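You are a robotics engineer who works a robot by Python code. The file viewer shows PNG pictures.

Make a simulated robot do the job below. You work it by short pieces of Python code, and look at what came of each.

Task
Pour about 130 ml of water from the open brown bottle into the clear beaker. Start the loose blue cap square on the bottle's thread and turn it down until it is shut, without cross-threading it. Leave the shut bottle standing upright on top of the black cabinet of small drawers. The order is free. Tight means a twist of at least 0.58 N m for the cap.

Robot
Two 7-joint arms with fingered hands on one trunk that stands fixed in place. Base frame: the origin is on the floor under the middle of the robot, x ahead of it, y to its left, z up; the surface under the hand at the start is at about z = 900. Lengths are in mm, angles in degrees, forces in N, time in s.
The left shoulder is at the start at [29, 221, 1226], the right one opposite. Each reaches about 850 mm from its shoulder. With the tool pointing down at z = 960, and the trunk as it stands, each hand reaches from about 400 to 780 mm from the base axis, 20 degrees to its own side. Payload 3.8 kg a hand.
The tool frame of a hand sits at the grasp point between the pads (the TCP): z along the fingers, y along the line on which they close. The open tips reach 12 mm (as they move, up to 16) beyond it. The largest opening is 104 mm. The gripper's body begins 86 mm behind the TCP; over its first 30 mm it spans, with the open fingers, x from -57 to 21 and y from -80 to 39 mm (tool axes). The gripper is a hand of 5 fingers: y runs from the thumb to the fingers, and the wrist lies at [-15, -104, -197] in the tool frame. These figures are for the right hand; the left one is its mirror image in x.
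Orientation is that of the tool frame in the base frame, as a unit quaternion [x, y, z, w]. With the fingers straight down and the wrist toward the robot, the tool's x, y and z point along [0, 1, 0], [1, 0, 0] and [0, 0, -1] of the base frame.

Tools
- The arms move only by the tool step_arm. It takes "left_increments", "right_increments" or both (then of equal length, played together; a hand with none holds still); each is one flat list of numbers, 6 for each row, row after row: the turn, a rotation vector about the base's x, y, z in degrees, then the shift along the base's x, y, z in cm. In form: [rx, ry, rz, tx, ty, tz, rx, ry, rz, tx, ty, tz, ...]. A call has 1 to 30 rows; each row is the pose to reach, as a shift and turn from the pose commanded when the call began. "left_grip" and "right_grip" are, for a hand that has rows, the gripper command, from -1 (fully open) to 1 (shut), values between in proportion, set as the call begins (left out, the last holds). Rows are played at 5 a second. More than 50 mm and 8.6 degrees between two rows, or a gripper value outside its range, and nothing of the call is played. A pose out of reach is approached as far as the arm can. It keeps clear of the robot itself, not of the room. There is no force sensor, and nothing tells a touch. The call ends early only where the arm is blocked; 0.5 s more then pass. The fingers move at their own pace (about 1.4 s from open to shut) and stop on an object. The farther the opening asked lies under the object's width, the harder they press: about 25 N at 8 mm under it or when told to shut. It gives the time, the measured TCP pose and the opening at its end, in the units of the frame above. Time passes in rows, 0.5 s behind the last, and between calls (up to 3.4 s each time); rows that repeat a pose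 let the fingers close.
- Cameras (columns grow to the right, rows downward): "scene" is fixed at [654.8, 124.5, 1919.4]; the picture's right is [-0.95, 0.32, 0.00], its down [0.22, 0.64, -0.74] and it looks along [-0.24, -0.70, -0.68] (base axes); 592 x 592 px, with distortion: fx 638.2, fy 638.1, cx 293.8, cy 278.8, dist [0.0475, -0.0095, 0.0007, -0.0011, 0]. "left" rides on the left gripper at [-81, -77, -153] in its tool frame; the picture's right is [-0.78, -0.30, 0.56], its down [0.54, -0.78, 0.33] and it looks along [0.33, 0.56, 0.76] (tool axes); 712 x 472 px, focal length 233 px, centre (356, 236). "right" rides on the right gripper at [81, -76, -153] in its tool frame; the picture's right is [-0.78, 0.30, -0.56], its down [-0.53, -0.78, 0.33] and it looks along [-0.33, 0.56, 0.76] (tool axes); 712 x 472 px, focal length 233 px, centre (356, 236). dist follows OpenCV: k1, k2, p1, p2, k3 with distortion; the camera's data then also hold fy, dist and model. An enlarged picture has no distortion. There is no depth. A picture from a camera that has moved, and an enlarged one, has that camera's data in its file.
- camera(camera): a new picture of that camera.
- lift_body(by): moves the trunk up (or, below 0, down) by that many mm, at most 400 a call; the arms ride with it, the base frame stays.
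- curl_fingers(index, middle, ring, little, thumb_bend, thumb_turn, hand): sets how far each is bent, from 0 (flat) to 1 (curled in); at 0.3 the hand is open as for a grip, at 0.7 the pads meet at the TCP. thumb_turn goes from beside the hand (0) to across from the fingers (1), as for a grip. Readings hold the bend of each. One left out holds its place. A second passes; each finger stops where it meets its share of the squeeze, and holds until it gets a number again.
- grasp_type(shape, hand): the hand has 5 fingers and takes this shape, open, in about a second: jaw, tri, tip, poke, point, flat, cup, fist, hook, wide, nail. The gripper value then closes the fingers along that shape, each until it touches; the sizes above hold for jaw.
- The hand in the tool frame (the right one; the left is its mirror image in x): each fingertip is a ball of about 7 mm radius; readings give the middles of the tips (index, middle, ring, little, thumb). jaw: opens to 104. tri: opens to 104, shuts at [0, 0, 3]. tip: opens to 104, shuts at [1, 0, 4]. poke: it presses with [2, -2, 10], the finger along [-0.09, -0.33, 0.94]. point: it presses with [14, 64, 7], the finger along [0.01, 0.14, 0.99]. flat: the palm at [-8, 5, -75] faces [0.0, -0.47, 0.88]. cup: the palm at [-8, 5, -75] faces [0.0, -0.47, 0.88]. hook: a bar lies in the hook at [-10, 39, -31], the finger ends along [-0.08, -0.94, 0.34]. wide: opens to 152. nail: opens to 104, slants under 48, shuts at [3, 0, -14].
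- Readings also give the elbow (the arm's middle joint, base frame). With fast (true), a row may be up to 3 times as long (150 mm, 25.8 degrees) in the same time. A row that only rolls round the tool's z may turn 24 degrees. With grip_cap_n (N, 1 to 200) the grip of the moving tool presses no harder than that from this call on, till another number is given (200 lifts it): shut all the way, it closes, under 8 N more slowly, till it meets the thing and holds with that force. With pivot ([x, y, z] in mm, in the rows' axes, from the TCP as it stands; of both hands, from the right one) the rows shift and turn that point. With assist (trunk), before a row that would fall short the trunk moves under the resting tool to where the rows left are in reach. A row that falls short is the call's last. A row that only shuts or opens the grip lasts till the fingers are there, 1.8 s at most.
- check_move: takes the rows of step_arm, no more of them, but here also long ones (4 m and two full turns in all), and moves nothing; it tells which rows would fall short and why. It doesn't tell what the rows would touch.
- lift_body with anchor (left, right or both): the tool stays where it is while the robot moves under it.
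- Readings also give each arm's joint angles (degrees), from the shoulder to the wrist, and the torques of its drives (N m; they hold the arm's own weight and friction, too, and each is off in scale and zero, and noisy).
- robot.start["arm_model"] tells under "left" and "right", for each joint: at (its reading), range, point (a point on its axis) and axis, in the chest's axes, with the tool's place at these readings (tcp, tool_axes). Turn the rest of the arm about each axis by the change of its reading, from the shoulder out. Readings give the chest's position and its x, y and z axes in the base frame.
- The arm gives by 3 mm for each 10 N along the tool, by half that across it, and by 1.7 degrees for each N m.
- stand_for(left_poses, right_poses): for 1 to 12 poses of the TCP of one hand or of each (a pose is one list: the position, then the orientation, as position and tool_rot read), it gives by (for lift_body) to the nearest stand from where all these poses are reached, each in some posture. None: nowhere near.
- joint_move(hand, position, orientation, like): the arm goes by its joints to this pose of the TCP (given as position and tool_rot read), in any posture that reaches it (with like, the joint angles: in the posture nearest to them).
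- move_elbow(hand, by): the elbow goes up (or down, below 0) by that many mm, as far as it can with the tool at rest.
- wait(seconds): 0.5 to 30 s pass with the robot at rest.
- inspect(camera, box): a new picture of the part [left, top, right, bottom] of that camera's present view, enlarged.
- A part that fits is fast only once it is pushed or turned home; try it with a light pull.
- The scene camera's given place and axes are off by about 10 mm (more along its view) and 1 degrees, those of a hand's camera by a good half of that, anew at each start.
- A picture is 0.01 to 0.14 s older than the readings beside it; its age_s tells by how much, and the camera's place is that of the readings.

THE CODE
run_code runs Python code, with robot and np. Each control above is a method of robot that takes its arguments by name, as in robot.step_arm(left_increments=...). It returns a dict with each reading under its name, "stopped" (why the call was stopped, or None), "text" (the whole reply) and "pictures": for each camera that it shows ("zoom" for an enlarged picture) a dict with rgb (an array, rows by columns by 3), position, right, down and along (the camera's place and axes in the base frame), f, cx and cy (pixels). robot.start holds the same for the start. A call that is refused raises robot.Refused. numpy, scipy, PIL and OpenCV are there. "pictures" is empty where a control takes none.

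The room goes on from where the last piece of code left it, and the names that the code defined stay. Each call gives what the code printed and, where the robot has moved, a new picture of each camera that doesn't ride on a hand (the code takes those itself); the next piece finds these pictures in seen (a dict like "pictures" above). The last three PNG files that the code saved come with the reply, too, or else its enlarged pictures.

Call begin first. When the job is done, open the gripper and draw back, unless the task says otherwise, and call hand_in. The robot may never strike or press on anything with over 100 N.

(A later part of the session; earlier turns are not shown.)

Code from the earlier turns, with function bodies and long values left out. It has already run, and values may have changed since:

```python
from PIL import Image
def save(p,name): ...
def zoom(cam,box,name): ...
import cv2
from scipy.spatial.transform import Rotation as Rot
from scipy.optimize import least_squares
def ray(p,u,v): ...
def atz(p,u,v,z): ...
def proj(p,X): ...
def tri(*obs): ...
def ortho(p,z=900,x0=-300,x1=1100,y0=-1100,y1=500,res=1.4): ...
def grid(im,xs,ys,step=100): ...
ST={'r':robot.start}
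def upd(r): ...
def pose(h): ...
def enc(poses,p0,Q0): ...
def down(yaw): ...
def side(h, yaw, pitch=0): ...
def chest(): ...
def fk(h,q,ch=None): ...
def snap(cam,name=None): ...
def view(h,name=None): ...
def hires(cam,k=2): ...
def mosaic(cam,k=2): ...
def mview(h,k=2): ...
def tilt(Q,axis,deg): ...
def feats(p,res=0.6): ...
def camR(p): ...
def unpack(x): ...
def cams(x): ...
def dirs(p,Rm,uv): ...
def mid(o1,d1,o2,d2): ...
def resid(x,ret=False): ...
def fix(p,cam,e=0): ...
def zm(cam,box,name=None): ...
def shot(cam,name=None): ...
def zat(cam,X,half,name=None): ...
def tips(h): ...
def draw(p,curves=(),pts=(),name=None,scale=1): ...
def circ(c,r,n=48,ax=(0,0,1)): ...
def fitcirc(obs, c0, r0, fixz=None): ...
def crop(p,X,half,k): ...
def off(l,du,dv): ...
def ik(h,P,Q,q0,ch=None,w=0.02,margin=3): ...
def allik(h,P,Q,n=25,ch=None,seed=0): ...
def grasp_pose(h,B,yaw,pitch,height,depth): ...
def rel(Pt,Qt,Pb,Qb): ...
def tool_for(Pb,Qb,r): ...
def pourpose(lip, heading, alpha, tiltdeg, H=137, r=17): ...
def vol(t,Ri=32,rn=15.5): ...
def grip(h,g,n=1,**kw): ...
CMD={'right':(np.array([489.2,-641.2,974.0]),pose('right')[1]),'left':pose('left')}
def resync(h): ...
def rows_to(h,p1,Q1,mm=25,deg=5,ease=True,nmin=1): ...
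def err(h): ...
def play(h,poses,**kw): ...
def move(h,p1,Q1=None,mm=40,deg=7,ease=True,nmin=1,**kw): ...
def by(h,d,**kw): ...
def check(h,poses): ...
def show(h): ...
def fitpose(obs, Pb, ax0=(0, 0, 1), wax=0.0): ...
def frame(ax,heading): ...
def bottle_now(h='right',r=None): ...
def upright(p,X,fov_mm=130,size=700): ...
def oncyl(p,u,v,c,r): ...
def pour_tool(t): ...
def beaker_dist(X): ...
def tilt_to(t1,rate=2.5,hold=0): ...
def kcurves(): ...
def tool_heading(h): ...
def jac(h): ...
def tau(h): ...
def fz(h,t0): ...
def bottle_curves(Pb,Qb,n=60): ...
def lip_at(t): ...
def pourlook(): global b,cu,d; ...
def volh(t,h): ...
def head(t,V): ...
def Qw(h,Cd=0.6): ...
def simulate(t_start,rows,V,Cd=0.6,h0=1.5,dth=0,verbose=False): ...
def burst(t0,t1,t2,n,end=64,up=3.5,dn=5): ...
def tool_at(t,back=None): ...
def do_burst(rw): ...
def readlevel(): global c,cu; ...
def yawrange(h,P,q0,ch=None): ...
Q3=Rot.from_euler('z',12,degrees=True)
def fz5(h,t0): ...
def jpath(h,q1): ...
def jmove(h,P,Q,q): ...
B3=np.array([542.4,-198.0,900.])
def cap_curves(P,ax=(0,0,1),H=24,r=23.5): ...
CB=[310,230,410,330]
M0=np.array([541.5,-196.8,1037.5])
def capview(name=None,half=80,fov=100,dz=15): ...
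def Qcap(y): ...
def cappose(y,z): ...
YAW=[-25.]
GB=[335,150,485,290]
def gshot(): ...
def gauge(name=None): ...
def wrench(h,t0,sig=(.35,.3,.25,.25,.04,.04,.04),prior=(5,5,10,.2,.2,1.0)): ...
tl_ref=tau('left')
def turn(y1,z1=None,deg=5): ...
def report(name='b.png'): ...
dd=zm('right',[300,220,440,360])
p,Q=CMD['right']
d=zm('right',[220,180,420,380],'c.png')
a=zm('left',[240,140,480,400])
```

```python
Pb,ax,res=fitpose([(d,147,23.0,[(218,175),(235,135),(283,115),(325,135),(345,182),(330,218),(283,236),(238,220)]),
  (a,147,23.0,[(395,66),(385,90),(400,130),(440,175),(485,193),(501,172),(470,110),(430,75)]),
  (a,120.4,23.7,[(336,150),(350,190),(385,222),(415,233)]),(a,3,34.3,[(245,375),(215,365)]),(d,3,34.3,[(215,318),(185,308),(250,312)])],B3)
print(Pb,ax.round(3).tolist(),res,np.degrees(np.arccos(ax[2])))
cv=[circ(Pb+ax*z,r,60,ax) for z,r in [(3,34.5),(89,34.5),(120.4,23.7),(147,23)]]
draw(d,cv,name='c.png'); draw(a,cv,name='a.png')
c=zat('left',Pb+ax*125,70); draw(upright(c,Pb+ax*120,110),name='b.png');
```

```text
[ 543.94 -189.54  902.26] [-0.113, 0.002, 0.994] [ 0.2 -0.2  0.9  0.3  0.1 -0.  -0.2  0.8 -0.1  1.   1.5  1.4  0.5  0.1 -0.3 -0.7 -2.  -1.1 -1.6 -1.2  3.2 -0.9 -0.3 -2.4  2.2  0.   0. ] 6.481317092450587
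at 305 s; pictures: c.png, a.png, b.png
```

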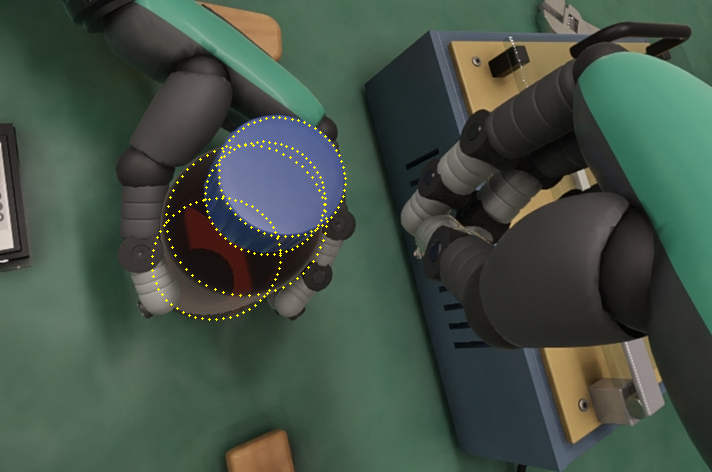

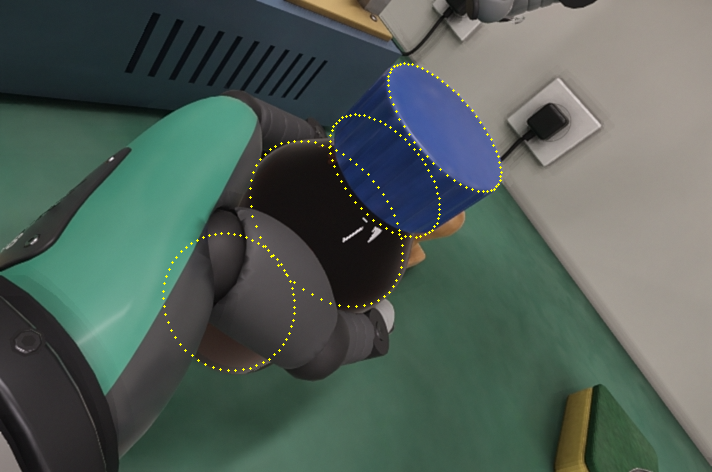

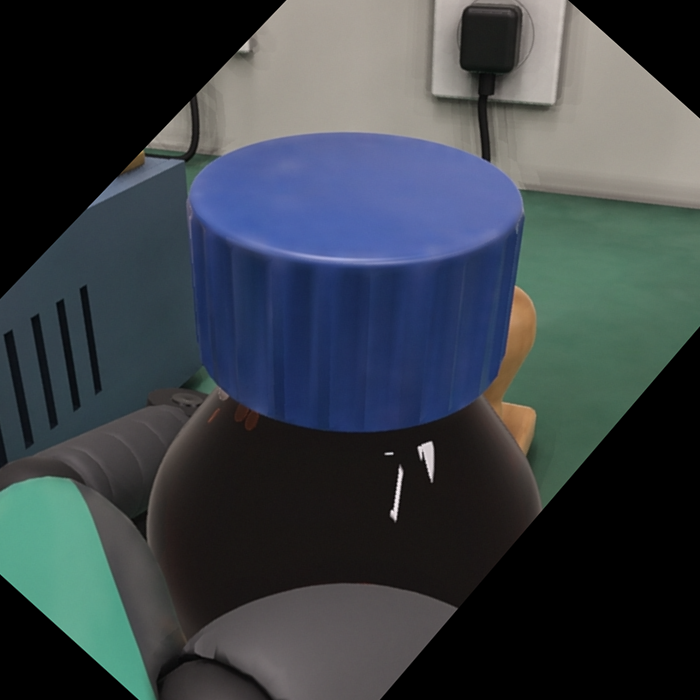

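```python
grip('left',1,n=3,grip_cap_n=3)
for g in (-0.1,-0.25,-0.4,-0.55,-0.75): grip('left',g,n=3)
upd(robot.wait(seconds=1)); show('left')
d=zm('right',[220,180,420,380]); draw(d,bottle_curves(B3,Q3),name='c.png')
a=zm('left',[240,140,480,400]); draw(a,bottle_curves(B3,Q3),name='a.png')
c=zat('left',M0+[0,4,-10],70); cu=upright(c,M0+[0,4,-15],110); draw(cu,name='b.png');
```

```text
open 49.2 bend [0.52, 0.52, 0.48, 0.46, 0.5, 1.0] tips [[-7.2, 29.8, 4.0], [11.4, 29.3, 3.8], [28.2, 34.5, 0.9], [41.3, 41.4, -12.9], [1.5, -32.7, 1.9]]
open 55.4 bend [0.49, 0.49, 0.47, 0.45, 0.49, 1.0] tips [[-7.1, 34.8, 3.9], [11.1, 34.0, 3.1], [28.1, 36.7, -0.2], [40.4, 42.5, -13.6], [2.5, -36.0, 2.0]]
open 62.7 bend [0.45, 0.45, 0.45, 0.45, 0.47, 0.99] tips [[-5.3, 40.3, 4.5], [11.2, 39.4, 3.7], [28.8, 39.4, 0.7], [43.6, 41.3, -11.8], [-0.9, -40.0, 2.9]]
open 69.8 bend [0.42, 0.42, 0.42, 0.43, 0.44, 0.99] tips [[-6.4, 43.1, 3.9], [11.6, 43.3, 3.8], [27.8, 44.6, 0.0], [42.0, 43.5, -12.5], [0.5, -45.0, 2.6]]
open 77.2 bend [0.39, 0.39, 0.39, 0.4, 0.41, 0.99] tips [[-7.0, 47.1, 4.3], [11.2, 46.9, 4.1], [27.9, 47.7, 0.8], [42.8, 46.7, -13.0], [0.3, -47.8, 2.7]]
open 89.0 bend [0.35, 0.35, 0.35, 0.38, 0.36, 0.98] tips [[-5.3, 52.0, 4.1], [10.2, 53.6, 4.3], [27.7, 53.0, 0.7], [41.6, 49.4, -15.0], [0.3, -53.9, 3.1]]
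left t 313.1 cmd [ 552.9  -216.69  968.  ] err [-0.1  -0.41  0.9   0.09  0.2   0.02] open 89.0 
   q [38.9, -1.9, -69.9, 69.5, -43.1, -41.3, 164.0] elbow [203.9, 185.1, 1048.7] tau [10.99, -6.16, 5.23, 4.02, -0.89, 0.0, -0.05]
at 313 s; pictures: scene, c.png, a.png, b.png
```

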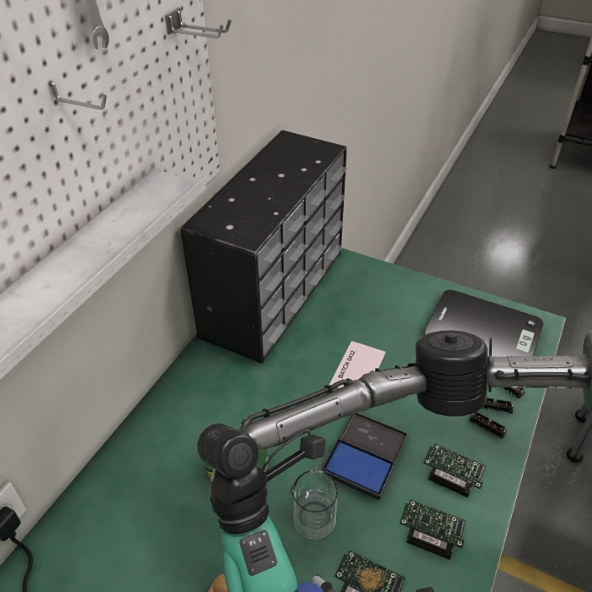

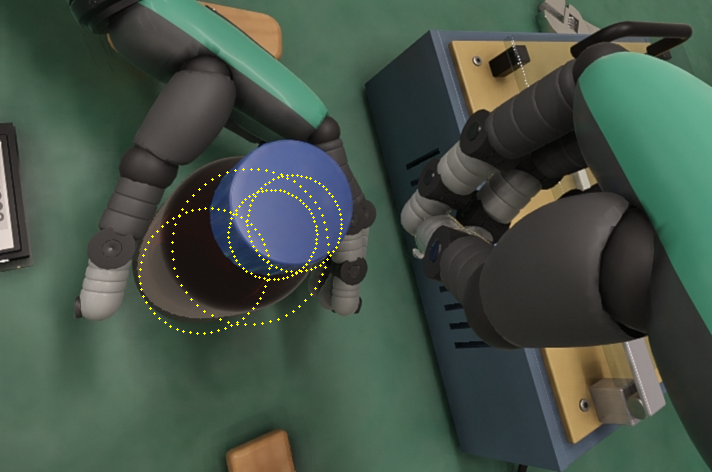

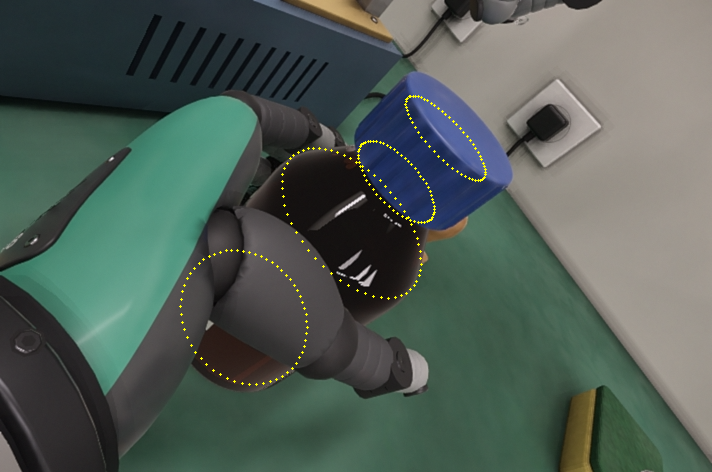

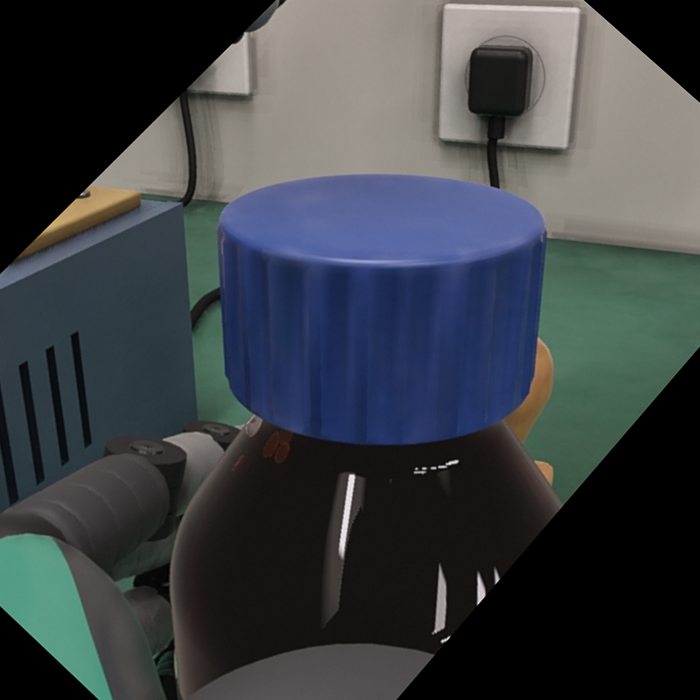

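```python
import glob,os
fs=sorted(glob.glob('*_zoom.png'),key=os.path.getmtime); print(len(fs),fs[-22:])
def th(f): return np.array(Image.open(f).convert('RGB').resize((356,236)))
ims=[th(f) for f in fs[-20:]]
Image.fromarray(np.concatenate([np.concatenate(ims[i:i+4],1) for i in range(0,20,4)],0)).save('a.png')
```

```text
0 []
Traceback (most recent call last):
  File "code83", line 6, in <module>
    Image.fromarray(np.concatenate([np.concatenate(ims[i:i+4],1) for i in range(0,20,4)],0)).save('a.png')
                                    ~~~~~~~~~~~~~~^^^^^^^^^^^^^^
ValueError: need at least one array to concatenate
at 313 s; pictures: none, as the robot has not moved
```

```python
print(fitcirc([(d,[(229,203),(250,155),(292,140),(335,160),(352,205),(335,250),(292,268),(245,247)]),(cu,[(219,222),(382,174),(546,222),(382,265)])],[542,-193,1047],23))
print('base',fitcirc([(d,[(136,275),(150,303),(195,318),(145,225)]),(a,[(192,362),(215,384),(250,390),(285,381)])],[542,-193,900],34,902))
```

```text
(array([ 536.08, -195.2 , 1045.78,   23.64]), array([-0.3, -0.2,  0.4,  0.7, -0.2, -0.1,  0.3,  0.4, -0.6, -0.1, -0.2, -0. ]))
base (array([ 534.38, -197.71,  902.  ,   31.05]), array([-1. , -0.5, -0.1,  2.2, -0.5, -0.6, -1.5,  2. ]))
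at 313 s; pictures: none, as the robot has not moved
```

```python
B3=np.array([536,-195.5,900.]); PgL,QgL=grasp_pose('left',B3,-60,13,68,23)
move('left',PgL,QgL,mm=3)
r0=zm('right',[220,180,420,380])
grip('left',-0.55,n=3); grip('left',1,n=6,grip_cap_n=8); grip('left',1,n=6,grip_cap_n=200); show('left')
d=zm('right',[220,180,420,380]); Image.fromarray(np.concatenate([r0['rgb'],d['rgb']],0)).save('c.png')
grip('right',-0.4,n=6,grip_cap_n=200)
AX=np.array([535.6,-195.0]); M0=np.array([AX[0],AX[1],1037.5])
move('right',*cappose(95,1075),mm=15); YAW[0]=95; show('right')
d=zm('right',[300,230,420,350]); draw(d,cap_curves(np.array([AX[0],AX[1],1020]),H=26.3,r=23.5),name='a.png')
FROZ=zm('left',GB); print(gauge('b.png'))
```

```text
open 81.4 bend [0.39, 0.39, 0.38, 0.4, 0.39, 0.99] tips [[-6.6, 47.1, 3.9], [10.5, 47.0, 4.4], [27.9, 48.1, 0.2], [43.6, 49.3, -15.0], [0.1, -47.6, 2.9]]
open 50.4 bend [0.54, 0.53, 0.48, 0.44, 0.49, 1.0] tips [[-6.7, 28.2, 4.2], [11.2, 30.6, 4.0], [28.5, 35.7, 1.1], [42.0, 43.5, -11.8], [0.4, -37.6, 2.5]]
open 47.5 bend [0.56, 0.53, 0.49, 0.46, 0.5, 1.0] tips [[-6.0, 25.9, 3.5], [10.6, 28.8, 4.3], [26.9, 34.3, -0.3], [42.5, 39.9, -11.5], [-0.6, -34.8, 1.3]]
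left t 318.8 cmd [ 547.5  -215.42  968.  ] err [ 0.1   1.62 -0.7   0.4  -0.1  -0.1 ] open 47.5 
   q [37.9, -1.3, -69.9, 70.5, -45.2, -41.4, 165.4] elbow [201.4, 184.1, 1044.9] tau [10.12, -5.87, 4.92, 4.26, -0.65, -0.04, 0.04]
open 72.9 bend [0.42, 0.42, 0.95, 0.96, 0.42, 0.99] tips [[8.2, 43.0, 3.9], [-7.9, 42.8, 4.2], [-25.0, -6.4, -56.2], [-36.5, -9.2, -62.5], [0.6, -45.4, 2.5]]
right t 322.5 cmd [ 535.6 -195.  1075. ] err [-0.4  -0.6   0.   -0.02 -0.09  0.04] open 72.9 
   q [73.7, 41.6, -59.1, 69.9, 105.2, -88.8, -69.2] elbow [247.2, -395.9, 1213.8] tau [11.61, 1.57, 5.82, 2.43, 1.0, 0.18, -0.06]
[   4.27 1019.7    -0.21]
at 322 s; pictures: scene, c.png, a.png, b.png
```

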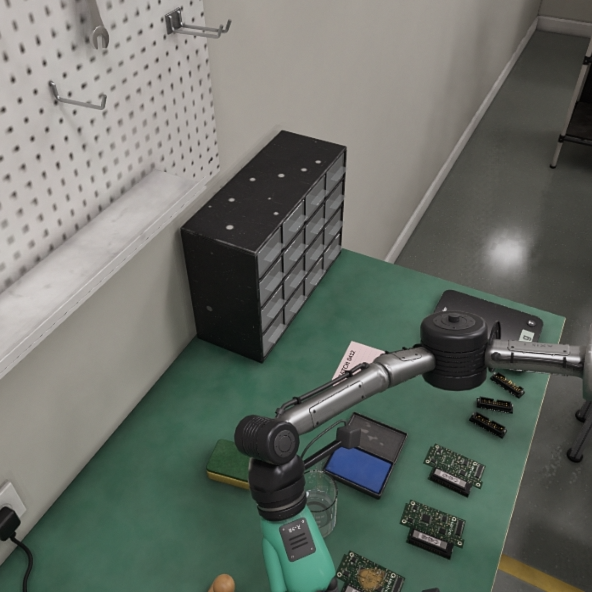

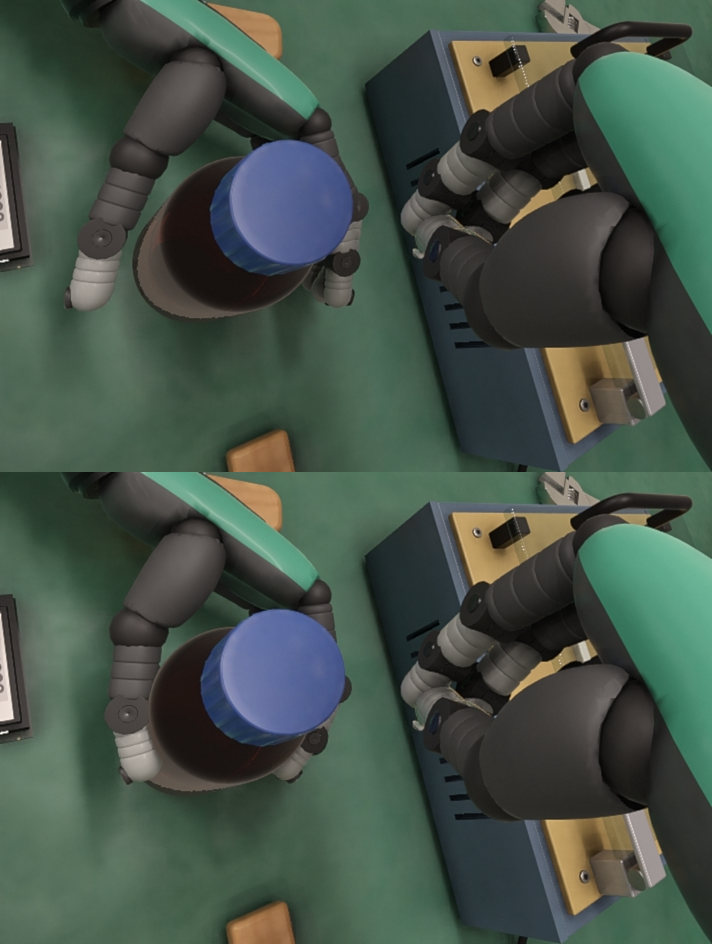

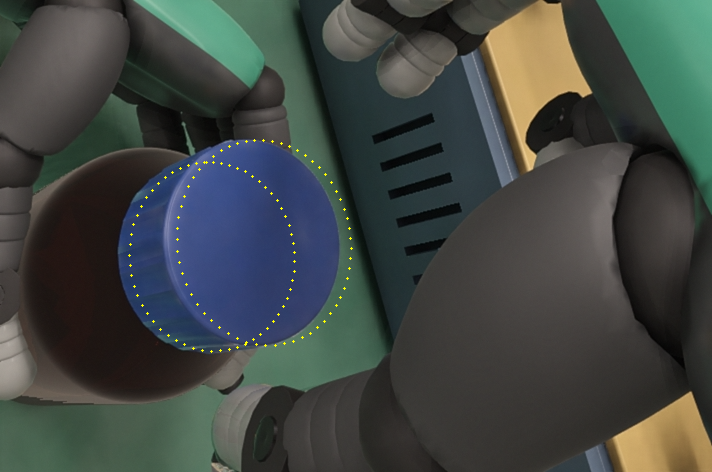

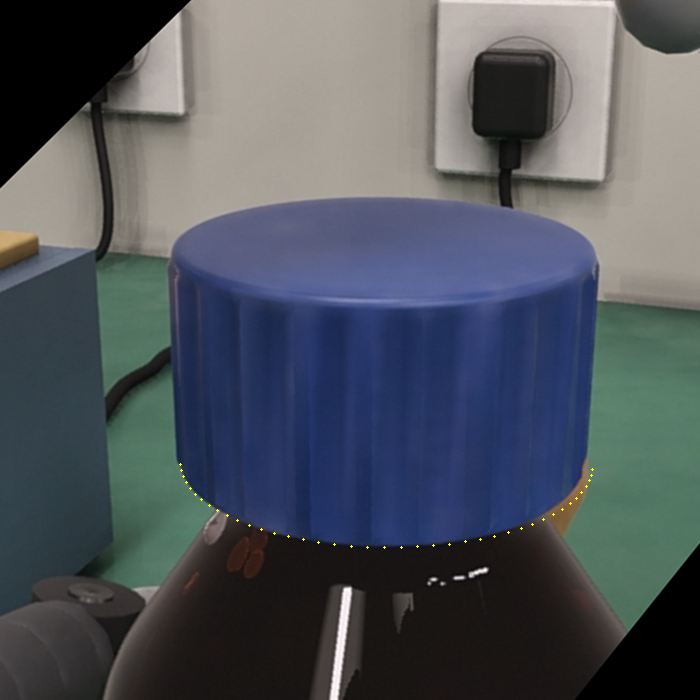

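```python
def bluemask(rgb):
    im=cv2.GaussianBlur(rgb.astype(np.float32),(0,0),1.0)
    m=((im[...,2]>1.12*im[...,0]+3)&(im[...,2]>im[...,1]*1.12+2)).astype(np.uint8); m=cv2.morphologyEx(m,cv2.MORPH_OPEN,np.ones((5,5),np.uint8))
    n,lab,st,_=cv2.connectedComponentsWithStats(m); sc=[(np.sum((im[...,2]-im[...,1])[lab==i]),i) for i in range(1,n)]
    return (lab==max(sc)[1]).astype(np.uint8)
def capfit(zb,name=None,H=26.3):
    p=zm('right',[290,220,420,350]); m=bluemask(p['rgb'])
    cnt=max(cv2.findContours(m,cv2.RETR_EXTERNAL,cv2.CHAIN_APPROX_NONE)[0],key=len)[::6,0].astype(float)
    def hull(x):
        c=np.array([AX[0]+x[0],AX[1]+x[1],zb]); return cv2.convexHull(proj(p,np.concatenate([circ(c+[0,0,0.5],23.7+x[2],90),circ(c+[0,0,H-1.5],23.7+x[2],90),circ(c+[0,0,H],22.5+x[2],90)])).astype(np.float32))
    def f(x):
        h=hull(x); return np.array([cv2.pointPolygonTest(h,(u,v),True) for u,v in cnt]+[x[2]*3])
    s_=least_squares(f,[0.5,0.5,0.1],loss='cauchy',f_scale=2,diff_step=0.05)
    if name:
        o=p['rgb'].copy(); cv2.polylines(o,[hull(s_.x).round().astype(np.int32)],True,(255,255,0),1); Image.fromarray(o).save(name)
    rel_=AX+s_.x[:2]-pose('right')[0][:2]
    return AX+s_.x[:2],rel_,s_.x[2]
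out=[]
for y,nm in ((95,'a.png'),(35,'b.png'),(-25,'c.png')):
    turn(y,1075,deg=7); c_,rl,dr=capfit(1020,nm); out.append(CMD['right'][0][:2]+rl); print(y,c_,'cmd+rel',out[-1],round(dr,2),err('right'))
print(np.mean(out,0))
```

```text
95 [ 532.83 -196.09] cmd+rel [ 533.03 -195.69] 0.08 [-0.2  -0.4   0.1  -0.02 -0.09  0.04]
35 [ 533.76 -196.8 ] cmd+rel [ 532.16 -196.5 ] 0.11 [ 1.6  -0.3   0.2   0.13  0.14 -0.28]
-25 [ 535.06 -196.84] cmd+rel [ 533.06 -196.94] 0.18 [ 2.    0.1   0.2   0.04  0.11 -0.01]
[ 532.75 -196.38]
at 327 s; pictures: scene, a.png, b.png, c.png
```

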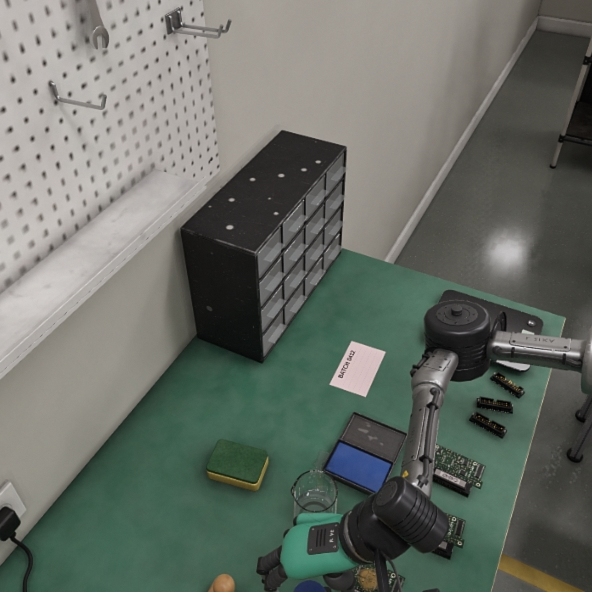

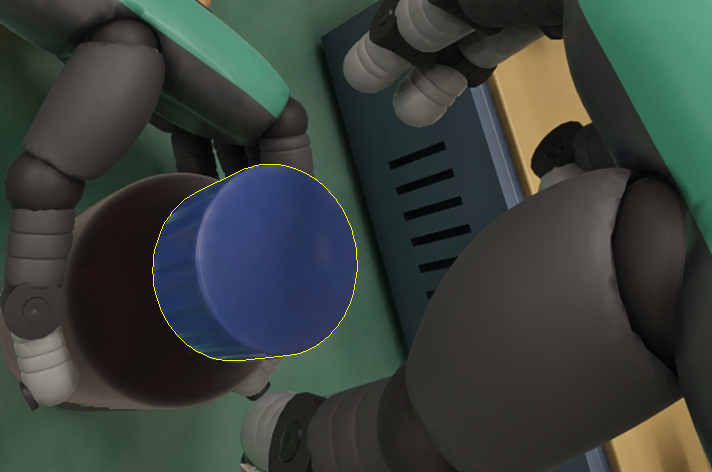

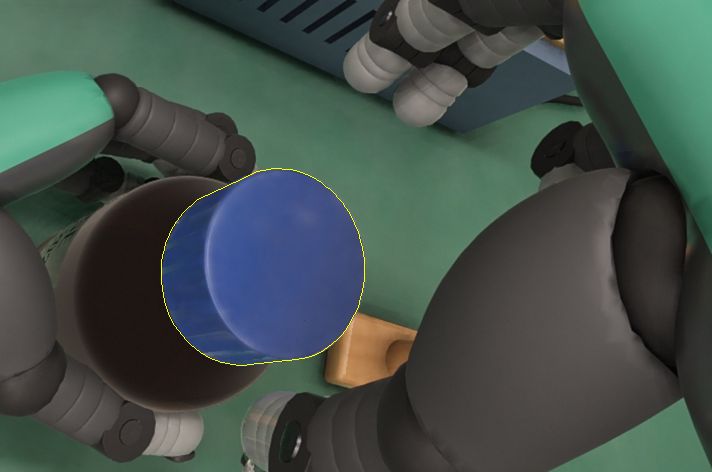

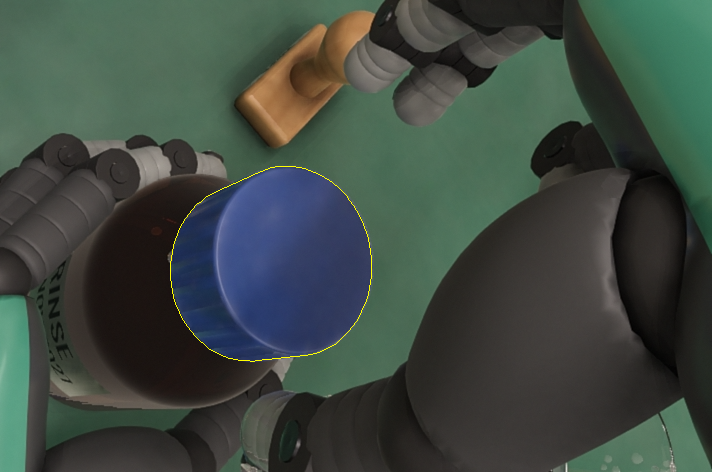

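```python
AX=np.array([532.8,-196.4]); M0=np.array([AX[0],AX[1],1037.5]); TRIM=Rot.identity(); FROZ=zm('left',GB)
turn(105,1075,deg=8); move('right',*cappose(105,1037),mm=10); 
BASE=[]
for y in range(95,-46,-10):
    turn(y,1037,deg=5); BASE.append(np.concatenate([[y],tau('right'),err('right'),ST['r']['right_joint angles']]))
BASE=np.array(BASE); print(BASE[:,:14]); print(BASE[:,14:])
print(gauge('b.png'))
```

```text
[[ 95.    10.81   2.45   5.9    2.87   1.02   0.32  -0.03   0.    -0.1    0.5    0.22   0.12  -0.07]
 [ 85.    10.51   3.04   6.27   3.25   0.8    0.45   0.05  -0.1    0.4    0.3    0.01   0.34  -0.04]
 [ 75.     9.98   3.29   6.2    3.01   0.67   0.59   0.04   0.4    0.8    0.    -0.33   0.16  -0.17]
 [ 65.    10.52   2.62   6.41   2.54   0.53   0.55   0.03   0.6    0.6    0.3   -0.17   0.27  -0.18]
 [ 55.     9.57   3.73   6.66   2.69   0.45   0.78  -0.03   1.7    0.1   -0.2   -0.04   0.25   0.2 ]
 [ 45.     9.11   3.57   6.94   2.31   0.08   0.89   0.03   0.     0.2    0.3   -0.04  -0.11  -0.18]
 [ 35.     9.18   3.43   6.78   2.14  -0.06   0.71   0.03  -0.1    0.     0.6    0.05   0.1    0.13]
 [ 25.     9.08   2.75   6.68   2.04  -0.26   0.68   0.03  -0.9   -1.1   -1.     0.18   0.29  -0.25]
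 [ 15.     9.32   2.63   6.87   1.35  -0.31   0.67  -0.04  -1.3    0.6    0.3    0.18  -0.14  -0.14]
 [  5.     9.39   2.38   6.57   1.8   -0.63   0.49   0.01  -0.2    0.     0.3   -0.08   0.08  -0.06]
 [ -5.     9.06   2.95   6.78   1.75  -0.58   0.51  -0.04  -0.3    0.1    0.7    0.     0.     0.22]
 [-15.     9.79   2.39   6.5    1.75  -0.86   0.21   0.02  -0.4   -0.3    0.3   -0.21   0.27  -0.27]
 [-25.    10.02   1.6    6.04   2.01  -0.81   0.1   -0.02   0.1    0.4    0.4    0.13   0.22   0.09]
 [-35.    10.26   1.57   6.26   1.95  -0.8   -0.01   0.    -0.1    0.5    0.7    0.15  -0.05  -0.08]
 [-45.    10.54   1.16   5.87   2.16  -0.87  -0.07  -0.02  -0.6    0.2    0.8   -0.21  -0.09  -0.08]]
[[  69.9   41.3  -59.7   68.9  104.5  -86.4  -71.8]
 [  69.2   45.5  -61.1   75.1  103.9  -79.2  -61.5]
 [  67.5   49.2  -60.9   81.8  100.4  -72.7  -50. ]
 [  66.4   52.2  -61.1   87.2   96.   -67.2  -37.8]
 [  65.8   54.4  -61.7   91.9   90.3  -63.   -25.1]
 [  66.8   57.1  -64.5   97.3   82.9  -59.    -9.7]
 [  66.7   58.1  -65.1  101.    74.7  -58.5    5.2]
 [  66.4   58.3  -65.6  104.4   65.8  -60.3   20.7]
 [  66.1   57.6  -65.8  107.2   57.4  -64.2   34.9]
 [  66.2   55.8  -66.   108.4   50.8  -70.2   47.1]
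 [  67.7   53.8  -67.8  108.9   46.3  -76.2   58.6]
 [  67.8   50.8  -67.9  108.4   42.3  -83.7   68.6]
 [  68.    47.4  -67.9  106.9   39.5  -90.8   77.2]
 [  68.    43.8  -67.7  104.8   37.3  -98.    85.8]
 [  68.9   40.2  -68.7  101.6   36.4 -104.5   93.9]]
[   0.27 1021.13    0.22]
at 346 s; pictures: scene, b.png
```

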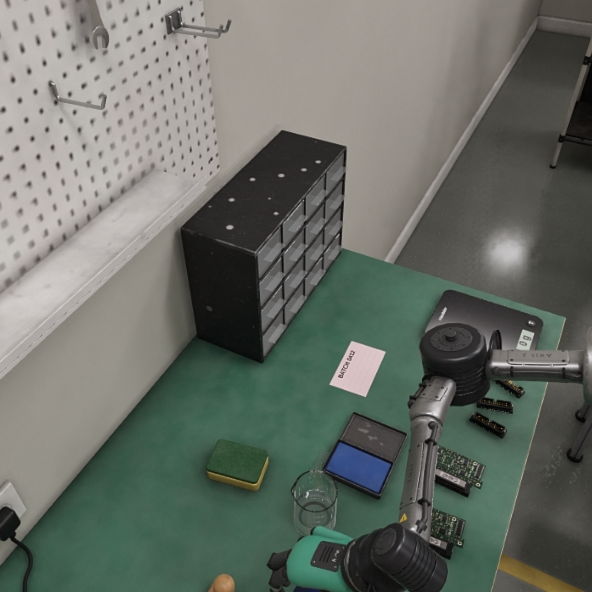

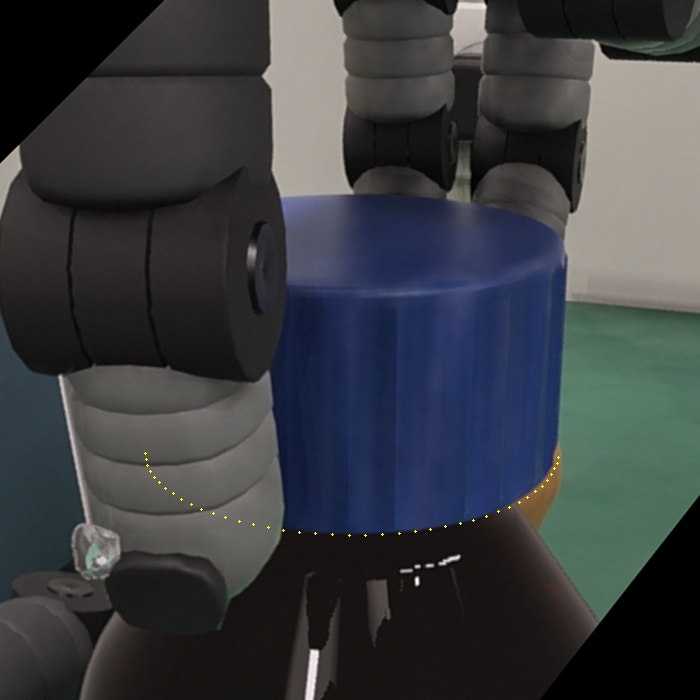

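```python
from scipy.interpolate import UnivariateSpline
PF=[np.polyfit(BASE[:,0],BASE[:,1+j],4 if j<6 else 0) for j in range(7)]
def base_tau(y): return np.array([np.polyval(p,np.clip(y,-48,100)) for p in PF])
def W(): return wrench('right',base_tau(YAW[0]),sig=(.35,.35,.2,.25,.06,.05,.035),prior=(8,8,10,.12,.12,1.5))
LOG=[]
def status(keep=True):
    g=gauge('b.png'); w=W(); p=zm('right',CB); m=bluemask(p['rgb']); vv,uu=np.nonzero(m); cen=np.array([uu.mean(),vv.mean()])
    LOG.append((YAW[0],w,g,p['rgb'],np.array(Image.open('b.png'))))
    print(f"yaw {YAW[0]:.0f} z {CMD['right'][0][2]:.1f} capz {g[1]:.2f} lean {g[2]:.1f} x {g[0]:.1f} | F {w[:3].round(1)} Mz {w[5]:.2f} | yawerr {err('right')[5]:.2f} open {ST['r']['right_opening']} cen {cen.round(0)} tauL {tau('left')[4:]}")
    return g,w,cen
def sheet(n,name='c.png'):
    L_=LOG[-n:]; top=np.concatenate([cv2.resize(l[3],(356,236)) for l in L_],1); bot=np.concatenate([cv2.resize(l[4],(356,356)) for l in L_],1)
    Image.fromarray(np.concatenate([top,bot],0)).save(name)
turn(100,1037.5,deg=8)
grip('right',0.0,n=3); grip('right',1,n=5,grip_cap_n=6); grip('right',1,n=4,grip_cap_n=16)
g,w,cen0=status()
for y in (94,88,80):
    turn(y,1036.5,deg=3); g,w,cen=status()
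    if abs(w[5])>0.4 or np.linalg.norm(cen-cen0)>14: break
sheet(4)
```

```text
open 51.7 bend [0.5, 0.5, 0.95, 0.96, 0.5, 1.0] tips [[7.4, 32.7, 3.9], [-7.9, 32.7, 4.6], [-25.0, -6.6, -54.5], [-36.4, -8.1, -62.3], [-0.2, -34.4, 3.6]]
open 39.6 bend [0.57, 0.56, 0.99, 0.99, 0.55, 1.0] tips [[9.6, 23.9, 4.0], [-7.7, 25.8, 3.2], [-25.0, -6.6, -60.9], [-36.6, -7.7, -65.4], [0.3, -30.7, 3.1]]
open 37.9 bend [0.57, 0.56, 1.0, 1.0, 0.55, 1.0] tips [[8.7, 22.9, 4.3], [-9.6, 24.8, 4.0], [-24.5, -5.0, -65.6], [-37.1, -5.8, -69.5], [0.5, -30.4, 2.9]]
yaw 100 z 1037.5 capz 1021.23 lean 1.0 x 0.3 | F [ 0.   0.5 -0.3] Mz 0.01 | yawerr -0.24 open 37.9 cen [324. 263.] tauL [-0.85 -0.22 -0.09]
yaw 94 z 1036.5 capz 1021.33 lean 1.0 x 0.3 | F [-1.8  1.5  0.6] Mz -0.02 | yawerr 0.36 open 38.1 cen [325. 264.] tauL [-0.76 -0.1  -0.1 ]
yaw 88 z 1036.5 capz 1021.49 lean 1.3 x 0.3 | F [-1.5  2.5  0.7] Mz -0.02 | yawerr 0.05 open 38.0 cen [326. 264.] tauL [-0.62 -0.2  -0.08]
yaw 80 z 1036.5 capz 1021.31 lean 1.2 x 0.3 | F [-1.6  2.3  1. ] Mz 0.05 | yawerr 0.36 open 37.0 cen [326. 263.] tauL [-0.79 -0.28 -0.03]
at 357 s; pictures: scene, b.png, c.png
```

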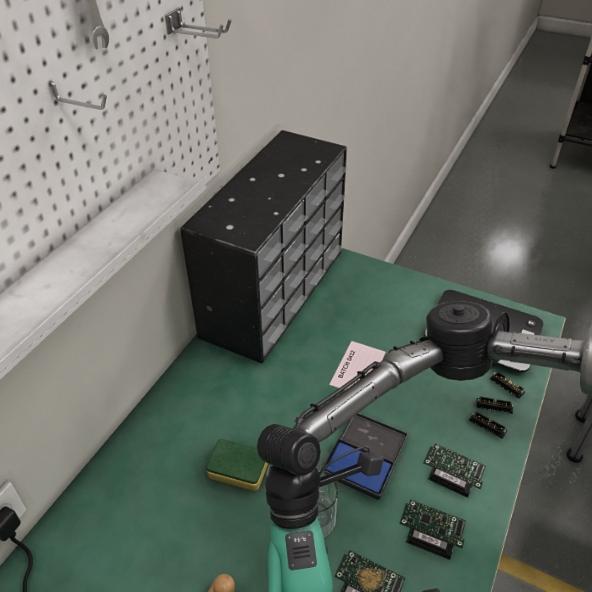

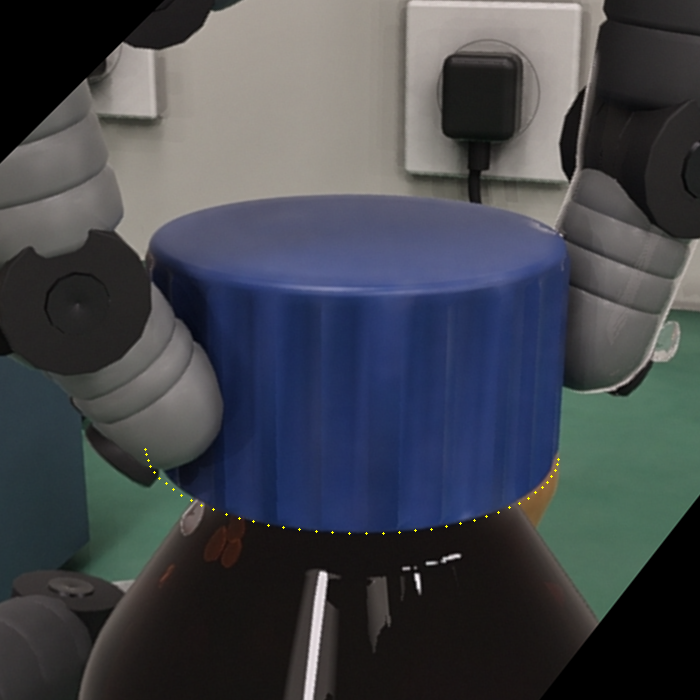

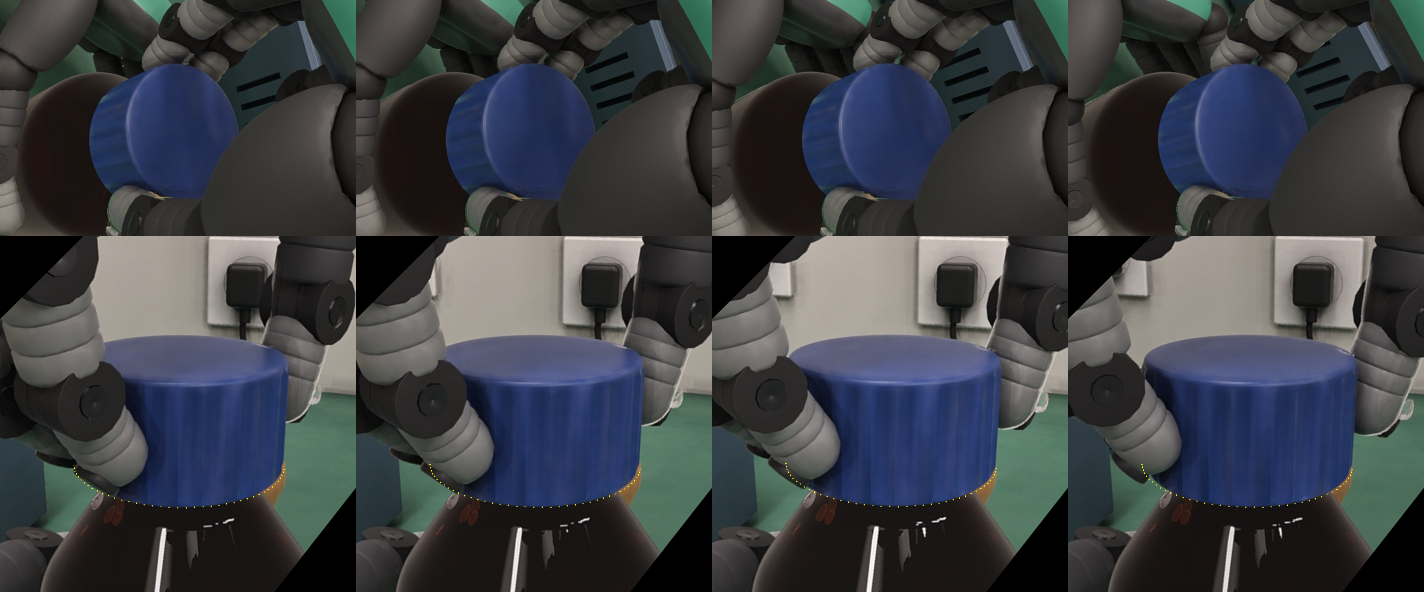

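```python
def stroke(ys,z0,pitch=3.5,lim=0.3):
    y0=YAW[0]
    for y in ys:
        if not turn(y,z0-pitch*(y0-y)/360,deg=3.5): return False
        g,w,cen=status()
        if w[5]>lim or np.linalg.norm(cen-cen0)>14 or abs(g[0])>2.5 and abs(w[5])>0.2: print('halt'); return False
    return True
stroke(range(68,-41,-12),1035.7); sheet(4)
```

```text
yaw 68 z 1035.6 capz 1021.14 lean 0.4 x 0.9 | F [-1.1  2.9  2.6] Mz 0.11 | yawerr -0.01 open 37.0 cen [326. 263.] tauL [-0.73 -0.39 -0.08]
yaw 56 z 1035.5 capz 1021.13 lean 0.9 x 1.2 | F [0.1 4.5 0.8] Mz 0.05 | yawerr 0.06 open 37.1 cen [327. 264.] tauL [-0.77 -0.68  0.03]
yaw 44 z 1035.4 capz 1020.92 lean 2.6 x 0.3 | F [1.  4.9 2.4] Mz 0.07 | yawerr 0.20 open 37.1 cen [326. 263.] tauL [-0.71 -0.84  0.07]
yaw 32 z 1035.2 capz 1020.54 lean 2.3 x 0.3 | F [2.1 3.9 1.7] Mz 0.13 | yawerr 0.36 open 37.1 cen [323. 262.] tauL [-0.73 -0.67  0.16]
yaw 20 z 1035.1 capz 1020.56 lean 2.4 x 0.3 | F [3.5 3.9 1.5] Mz 0.16 | yawerr -0.05 open 37.1 cen [325. 262.] tauL [-0.75 -0.84  0.15]
yaw 8 z 1035.0 capz 1020.38 lean 3.0 x 0.4 | F [ 4.9  3.1 -0.2] Mz 0.16 | yawerr 0.03 open 37.1 cen [325. 262.] tauL [-0.54 -1.02  0.19]
yaw -4 z 1034.9 capz 1020.19 lean 1.1 x 1.4 | F [3.7 3.7 1.2] Mz 0.12 | yawerr 0.27 open 37.1 cen [325. 262.] tauL [-0.72 -0.88  0.22]
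yaw -16 z 1034.8 capz 1019.70 lean 0.8 x 1.5 | F [ 7.   2.7 -0.1] Mz 0.02 | yawerr 0.47 open 37.1 cen [325. 261.] tauL [-0.67 -1.1   0.2 ]
yaw -28 z 1034.7 capz 1019.31 lean 0.8 x 1.2 | F [6.3 1.8 1. ] Mz 0.01 | yawerr 0.26 open 37.1 cen [325. 261.] tauL [-0.65 -0.96  0.14]
yaw -40 z 1034.5 capz 1018.94 lean 0.0 x 0.8 | F [6.1 0.7 0.6] Mz 0.12 | yawerr 0.05 open 37.1 cen [324. 261.] tauL [-0.61 -0.8   0.07]
at 368 s; pictures: scene, b.png, c.png
```

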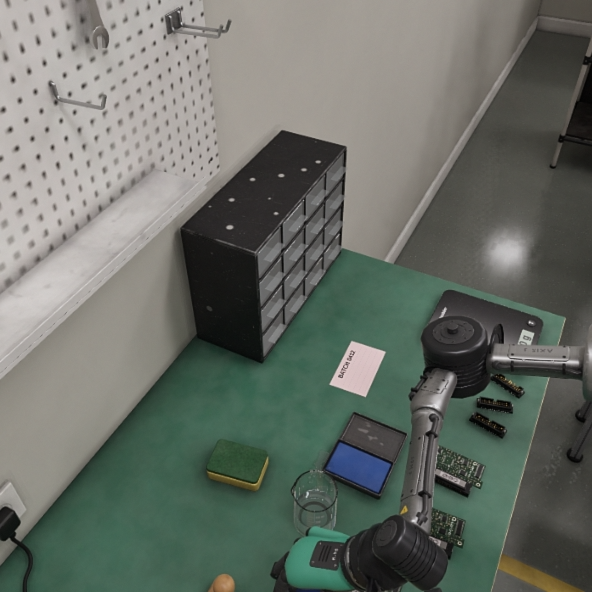

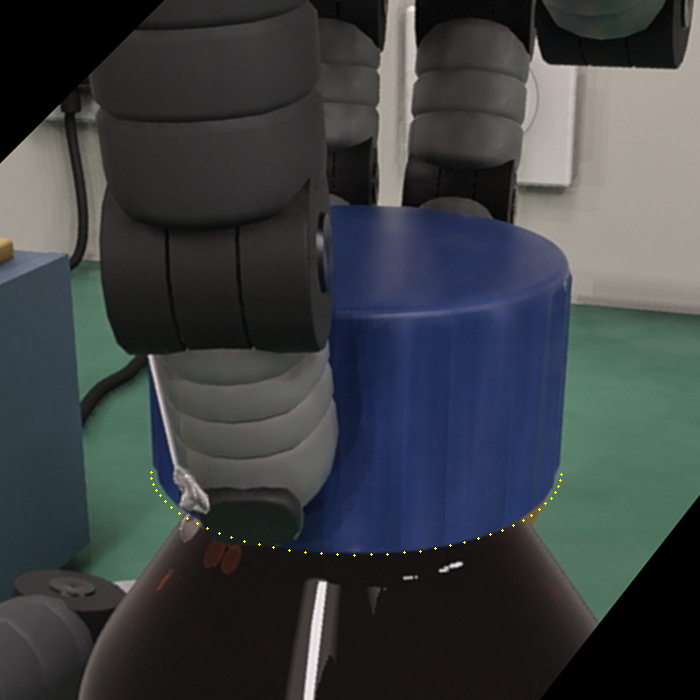

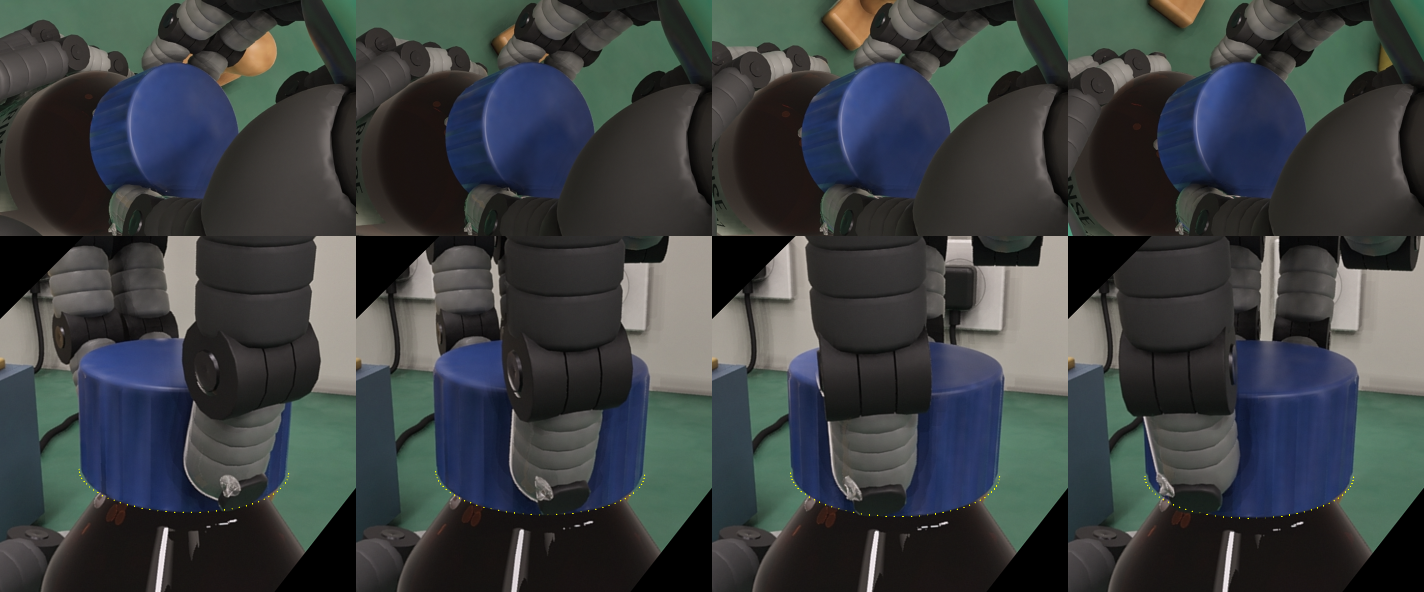

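```python
grip('right',-0.3,n=4,grip_cap_n=200)
move('right',*cappose(YAW[0],1072),mm=12)
out=[]
for y in (-40,30,100):
    turn(y,1072,deg=8); c_,rl,dr=capfit(1019); out.append(CMD['right'][0][:2]+rl); print(y,c_,'cmd+rel',out[-1],round(dr,2))
print(np.mean(out,0)); print(gauge('b.png')); show('left')
```

```text
open 68.0 bend [0.44, 0.44, 0.95, 0.96, 0.44, 0.99] tips [[9.0, 41.2, 4.7], [-9.6, 39.7, 4.0], [-24.7, -7.0, -54.0], [-36.1, -7.6, -62.1], [-0.3, -41.9, 2.8]]
-40 [ 534.26 -197.61] cmd+rel [ 534.26 -198.51] 0.1
30 [ 535.19 -196.91] cmd+rel [ 534.79 -197.71] 0.11
100 [ 533.55 -195.27] cmd+rel [ 533.65 -195.67] 0.27
[ 534.23 -197.3 ]
[   0.29 1019.87    0.33]
left t 376.5 cmd [ 547.5  -215.42  968.  ] err [-0.1   0.52  0.1  -0.   -0.15 -0.04] open 47.1 
   q [37.7, -1.5, -69.8, 70.2, -45.8, -41.2, 166.0] elbow [198.3, 186.2, 1043.3] tau [10.88, -5.26, 5.36, 3.78, -0.98, -0.13, -0.04]
at 376 s; pictures: scene, b.png
```

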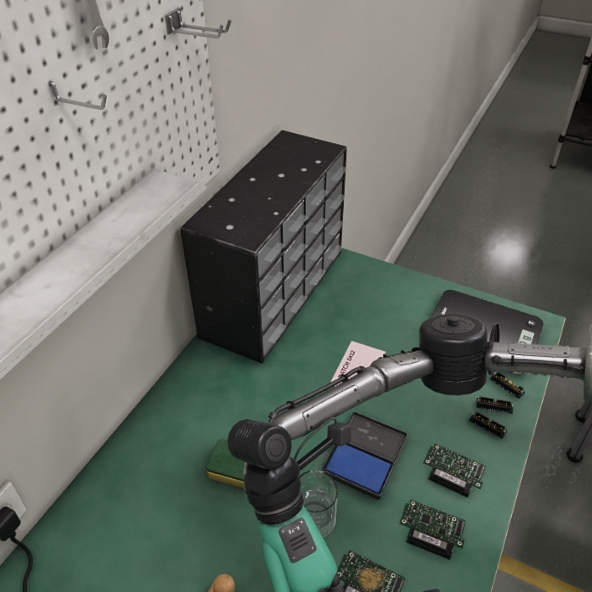

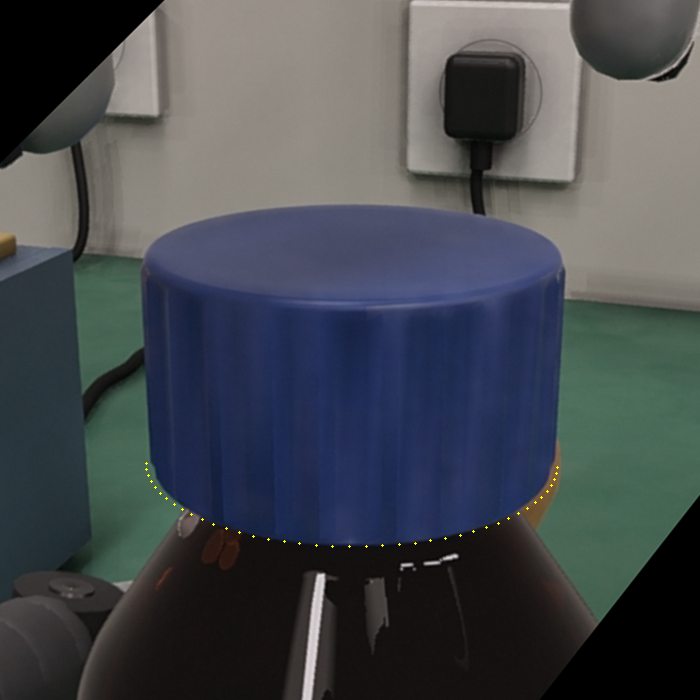

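```python
AX=np.array([534.0,-196.9])
def regrip(y,z,force=16):
    global cen0
    if abs(YAW[0]-y)>1: turn(y,CMD['right'][0][2],deg=8)
    move('right',*cappose(y,z),mm=10)
    grip('right',0.0,n=3); grip('right',1,n=5,grip_cap_n=6); grip('right',1,n=4,grip_cap_n=force)
    g,w,cen0=status()
regrip(100,1036.5)
stroke(range(90,-41,-10),1035.7,pitch=3.2,lim=0.3); sheet(4)
```

```text
open 51.5 bend [0.5, 0.5, 0.95, 0.96, 0.5, 1.0] tips [[8.0, 32.0, 3.3], [-8.3, 33.0, 3.6], [-25.9, -7.9, -54.7], [-37.4, -8.4, -61.9], [-0.5, -34.7, 3.0]]
open 40.1 bend [0.55, 0.54, 1.0, 1.0, 0.54, 1.0] tips [[9.1, 26.0, 4.3], [-7.6, 26.5, 4.3], [-25.6, -7.3, -63.2], [-35.1, -7.2, -68.8], [0.1, -29.2, 2.8]]
open 37.3 bend [0.56, 0.55, 1.0, 1.0, 0.55, 1.0] tips [[9.1, 25.1, 4.1], [-7.6, 26.5, 4.3], [-24.6, -5.5, -65.0], [-37.4, -5.0, -71.2], [0.0, -28.4, 3.5]]
yaw 100 z 1036.5 capz 1019.67 lean 0.7 x 0.4 | F [ 0.4 -0.6 -0.4] Mz 0.03 | yawerr 0.10 open 37.3 cen [320. 253.] tauL [-0.97 -0.23 -0.13]
yaw 90 z 1035.6 capz 1019.50 lean 1.3 x 0.4 | F [-0.1 -0.1  0.4] Mz 0.07 | yawerr 0.00 open 37.3 cen [321. 254.] tauL [-1.02 -0.25 -0.12]
yaw 80 z 1035.5 capz 1018.91 lean 1.3 x 0.4 | F [0.2 0.5 0.4] Mz -0.06 | yawerr 0.13 open 37.3 cen [319. 252.] tauL [-1.05 -0.19 -0.07]
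yaw 70 z 1035.4 capz 1018.87 lean 1.4 x 0.4 | F [0.  0.7 0.4] Mz -0.12 | yawerr 0.30 open 37.3 cen [321. 253.] tauL [-0.92 -0.24 -0.14]
yaw 60 z 1035.3 capz 1018.81 lean 0.9 x 0.7 | F [-0.7  0.5  1.3] Mz 0.05 | yawerr -0.13 open 37.3 cen [320. 254.] tauL [-0.83 -0.11 -0.07]
yaw 50 z 1035.3 capz 1018.66 lean 0.8 x 0.4 | F [-0.7  0.9  1.3] Mz 0.13 | yawerr 0.12 open 37.3 cen [320. 253.] tauL [-0.83 -0.18  0.  ]
yaw 40 z 1035.2 capz 1018.43 lean 0.8 x 0.4 | F [0.5 1.4 0.4] Mz 0.11 | yawerr 0.20 open 37.3 cen [320. 253.] tauL [-0.8  -0.37 -0.05]
yaw 30 z 1035.1 capz 1018.50 lean 1.3 x 0.4 | F [0.  2.4 1. ] Mz 0.15 | yawerr -0.10 open 37.3 cen [320. 252.] tauL [-0.69 -0.47 -0.02]
yaw 20 z 1035.0 capz 1018.29 lean 1.2 x 0.4 | F [2.1 2.2 0.7] Mz 0.19 | yawerr 0.11 open 37.8 cen [322. 254.] tauL [-0.81 -0.68  0.11]
yaw 10 z 1034.9 capz 1018.18 lean 1.0 x 0.4 | F [1.5 2.3 0.6] Mz 0.16 | yawerr 0.39 open 38.0 cen [321. 254.] tauL [-0.71 -0.56  0.08]
yaw 0 z 1034.8 capz 1017.94 lean 2.1 x 0.4 | F [ 4.3  2.1 -1.6] Mz 0.10 | yawerr -0.16 open 38.0 cen [321. 254.] tauL [-0.74 -0.8   0.09]
yaw -10 z 1034.7 capz 1017.83 lean 0.8 x 0.9 | F [ 4.3  2.3 -0.8] Mz -0.05 | yawerr 0.02 open 38.0 cen [321. 253.] tauL [-0.72 -0.87  0.12]
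yaw -20 z 1034.6 capz 1017.53 lean 0.8 x 0.7 | F [ 3.9  2.3 -1.1] Mz -0.04 | yawerr 0.05 open 38.0 cen [321. 253.] tauL [-0.63 -0.73  0.07]
yaw -30 z 1034.5 capz 1017.91 lean 1.4 x 1.0 | F [ 3.3  2.3 -0.2] Mz -0.03 | yawerr -0.16 open 38.0 cen [321. 253.] tauL [-0.85 -0.78  0.11]
yaw -40 z 1034.5 capz 1017.81 lean 0.8 x 1.0 | F [2.2 2.7 0.3] Mz -0.11 | yawerr 0.05 open 38.0 cen [321. 256.] tauL [-0.68 -0.61  0.01]
at 397 s; pictures: scene, b.png, c.png
```

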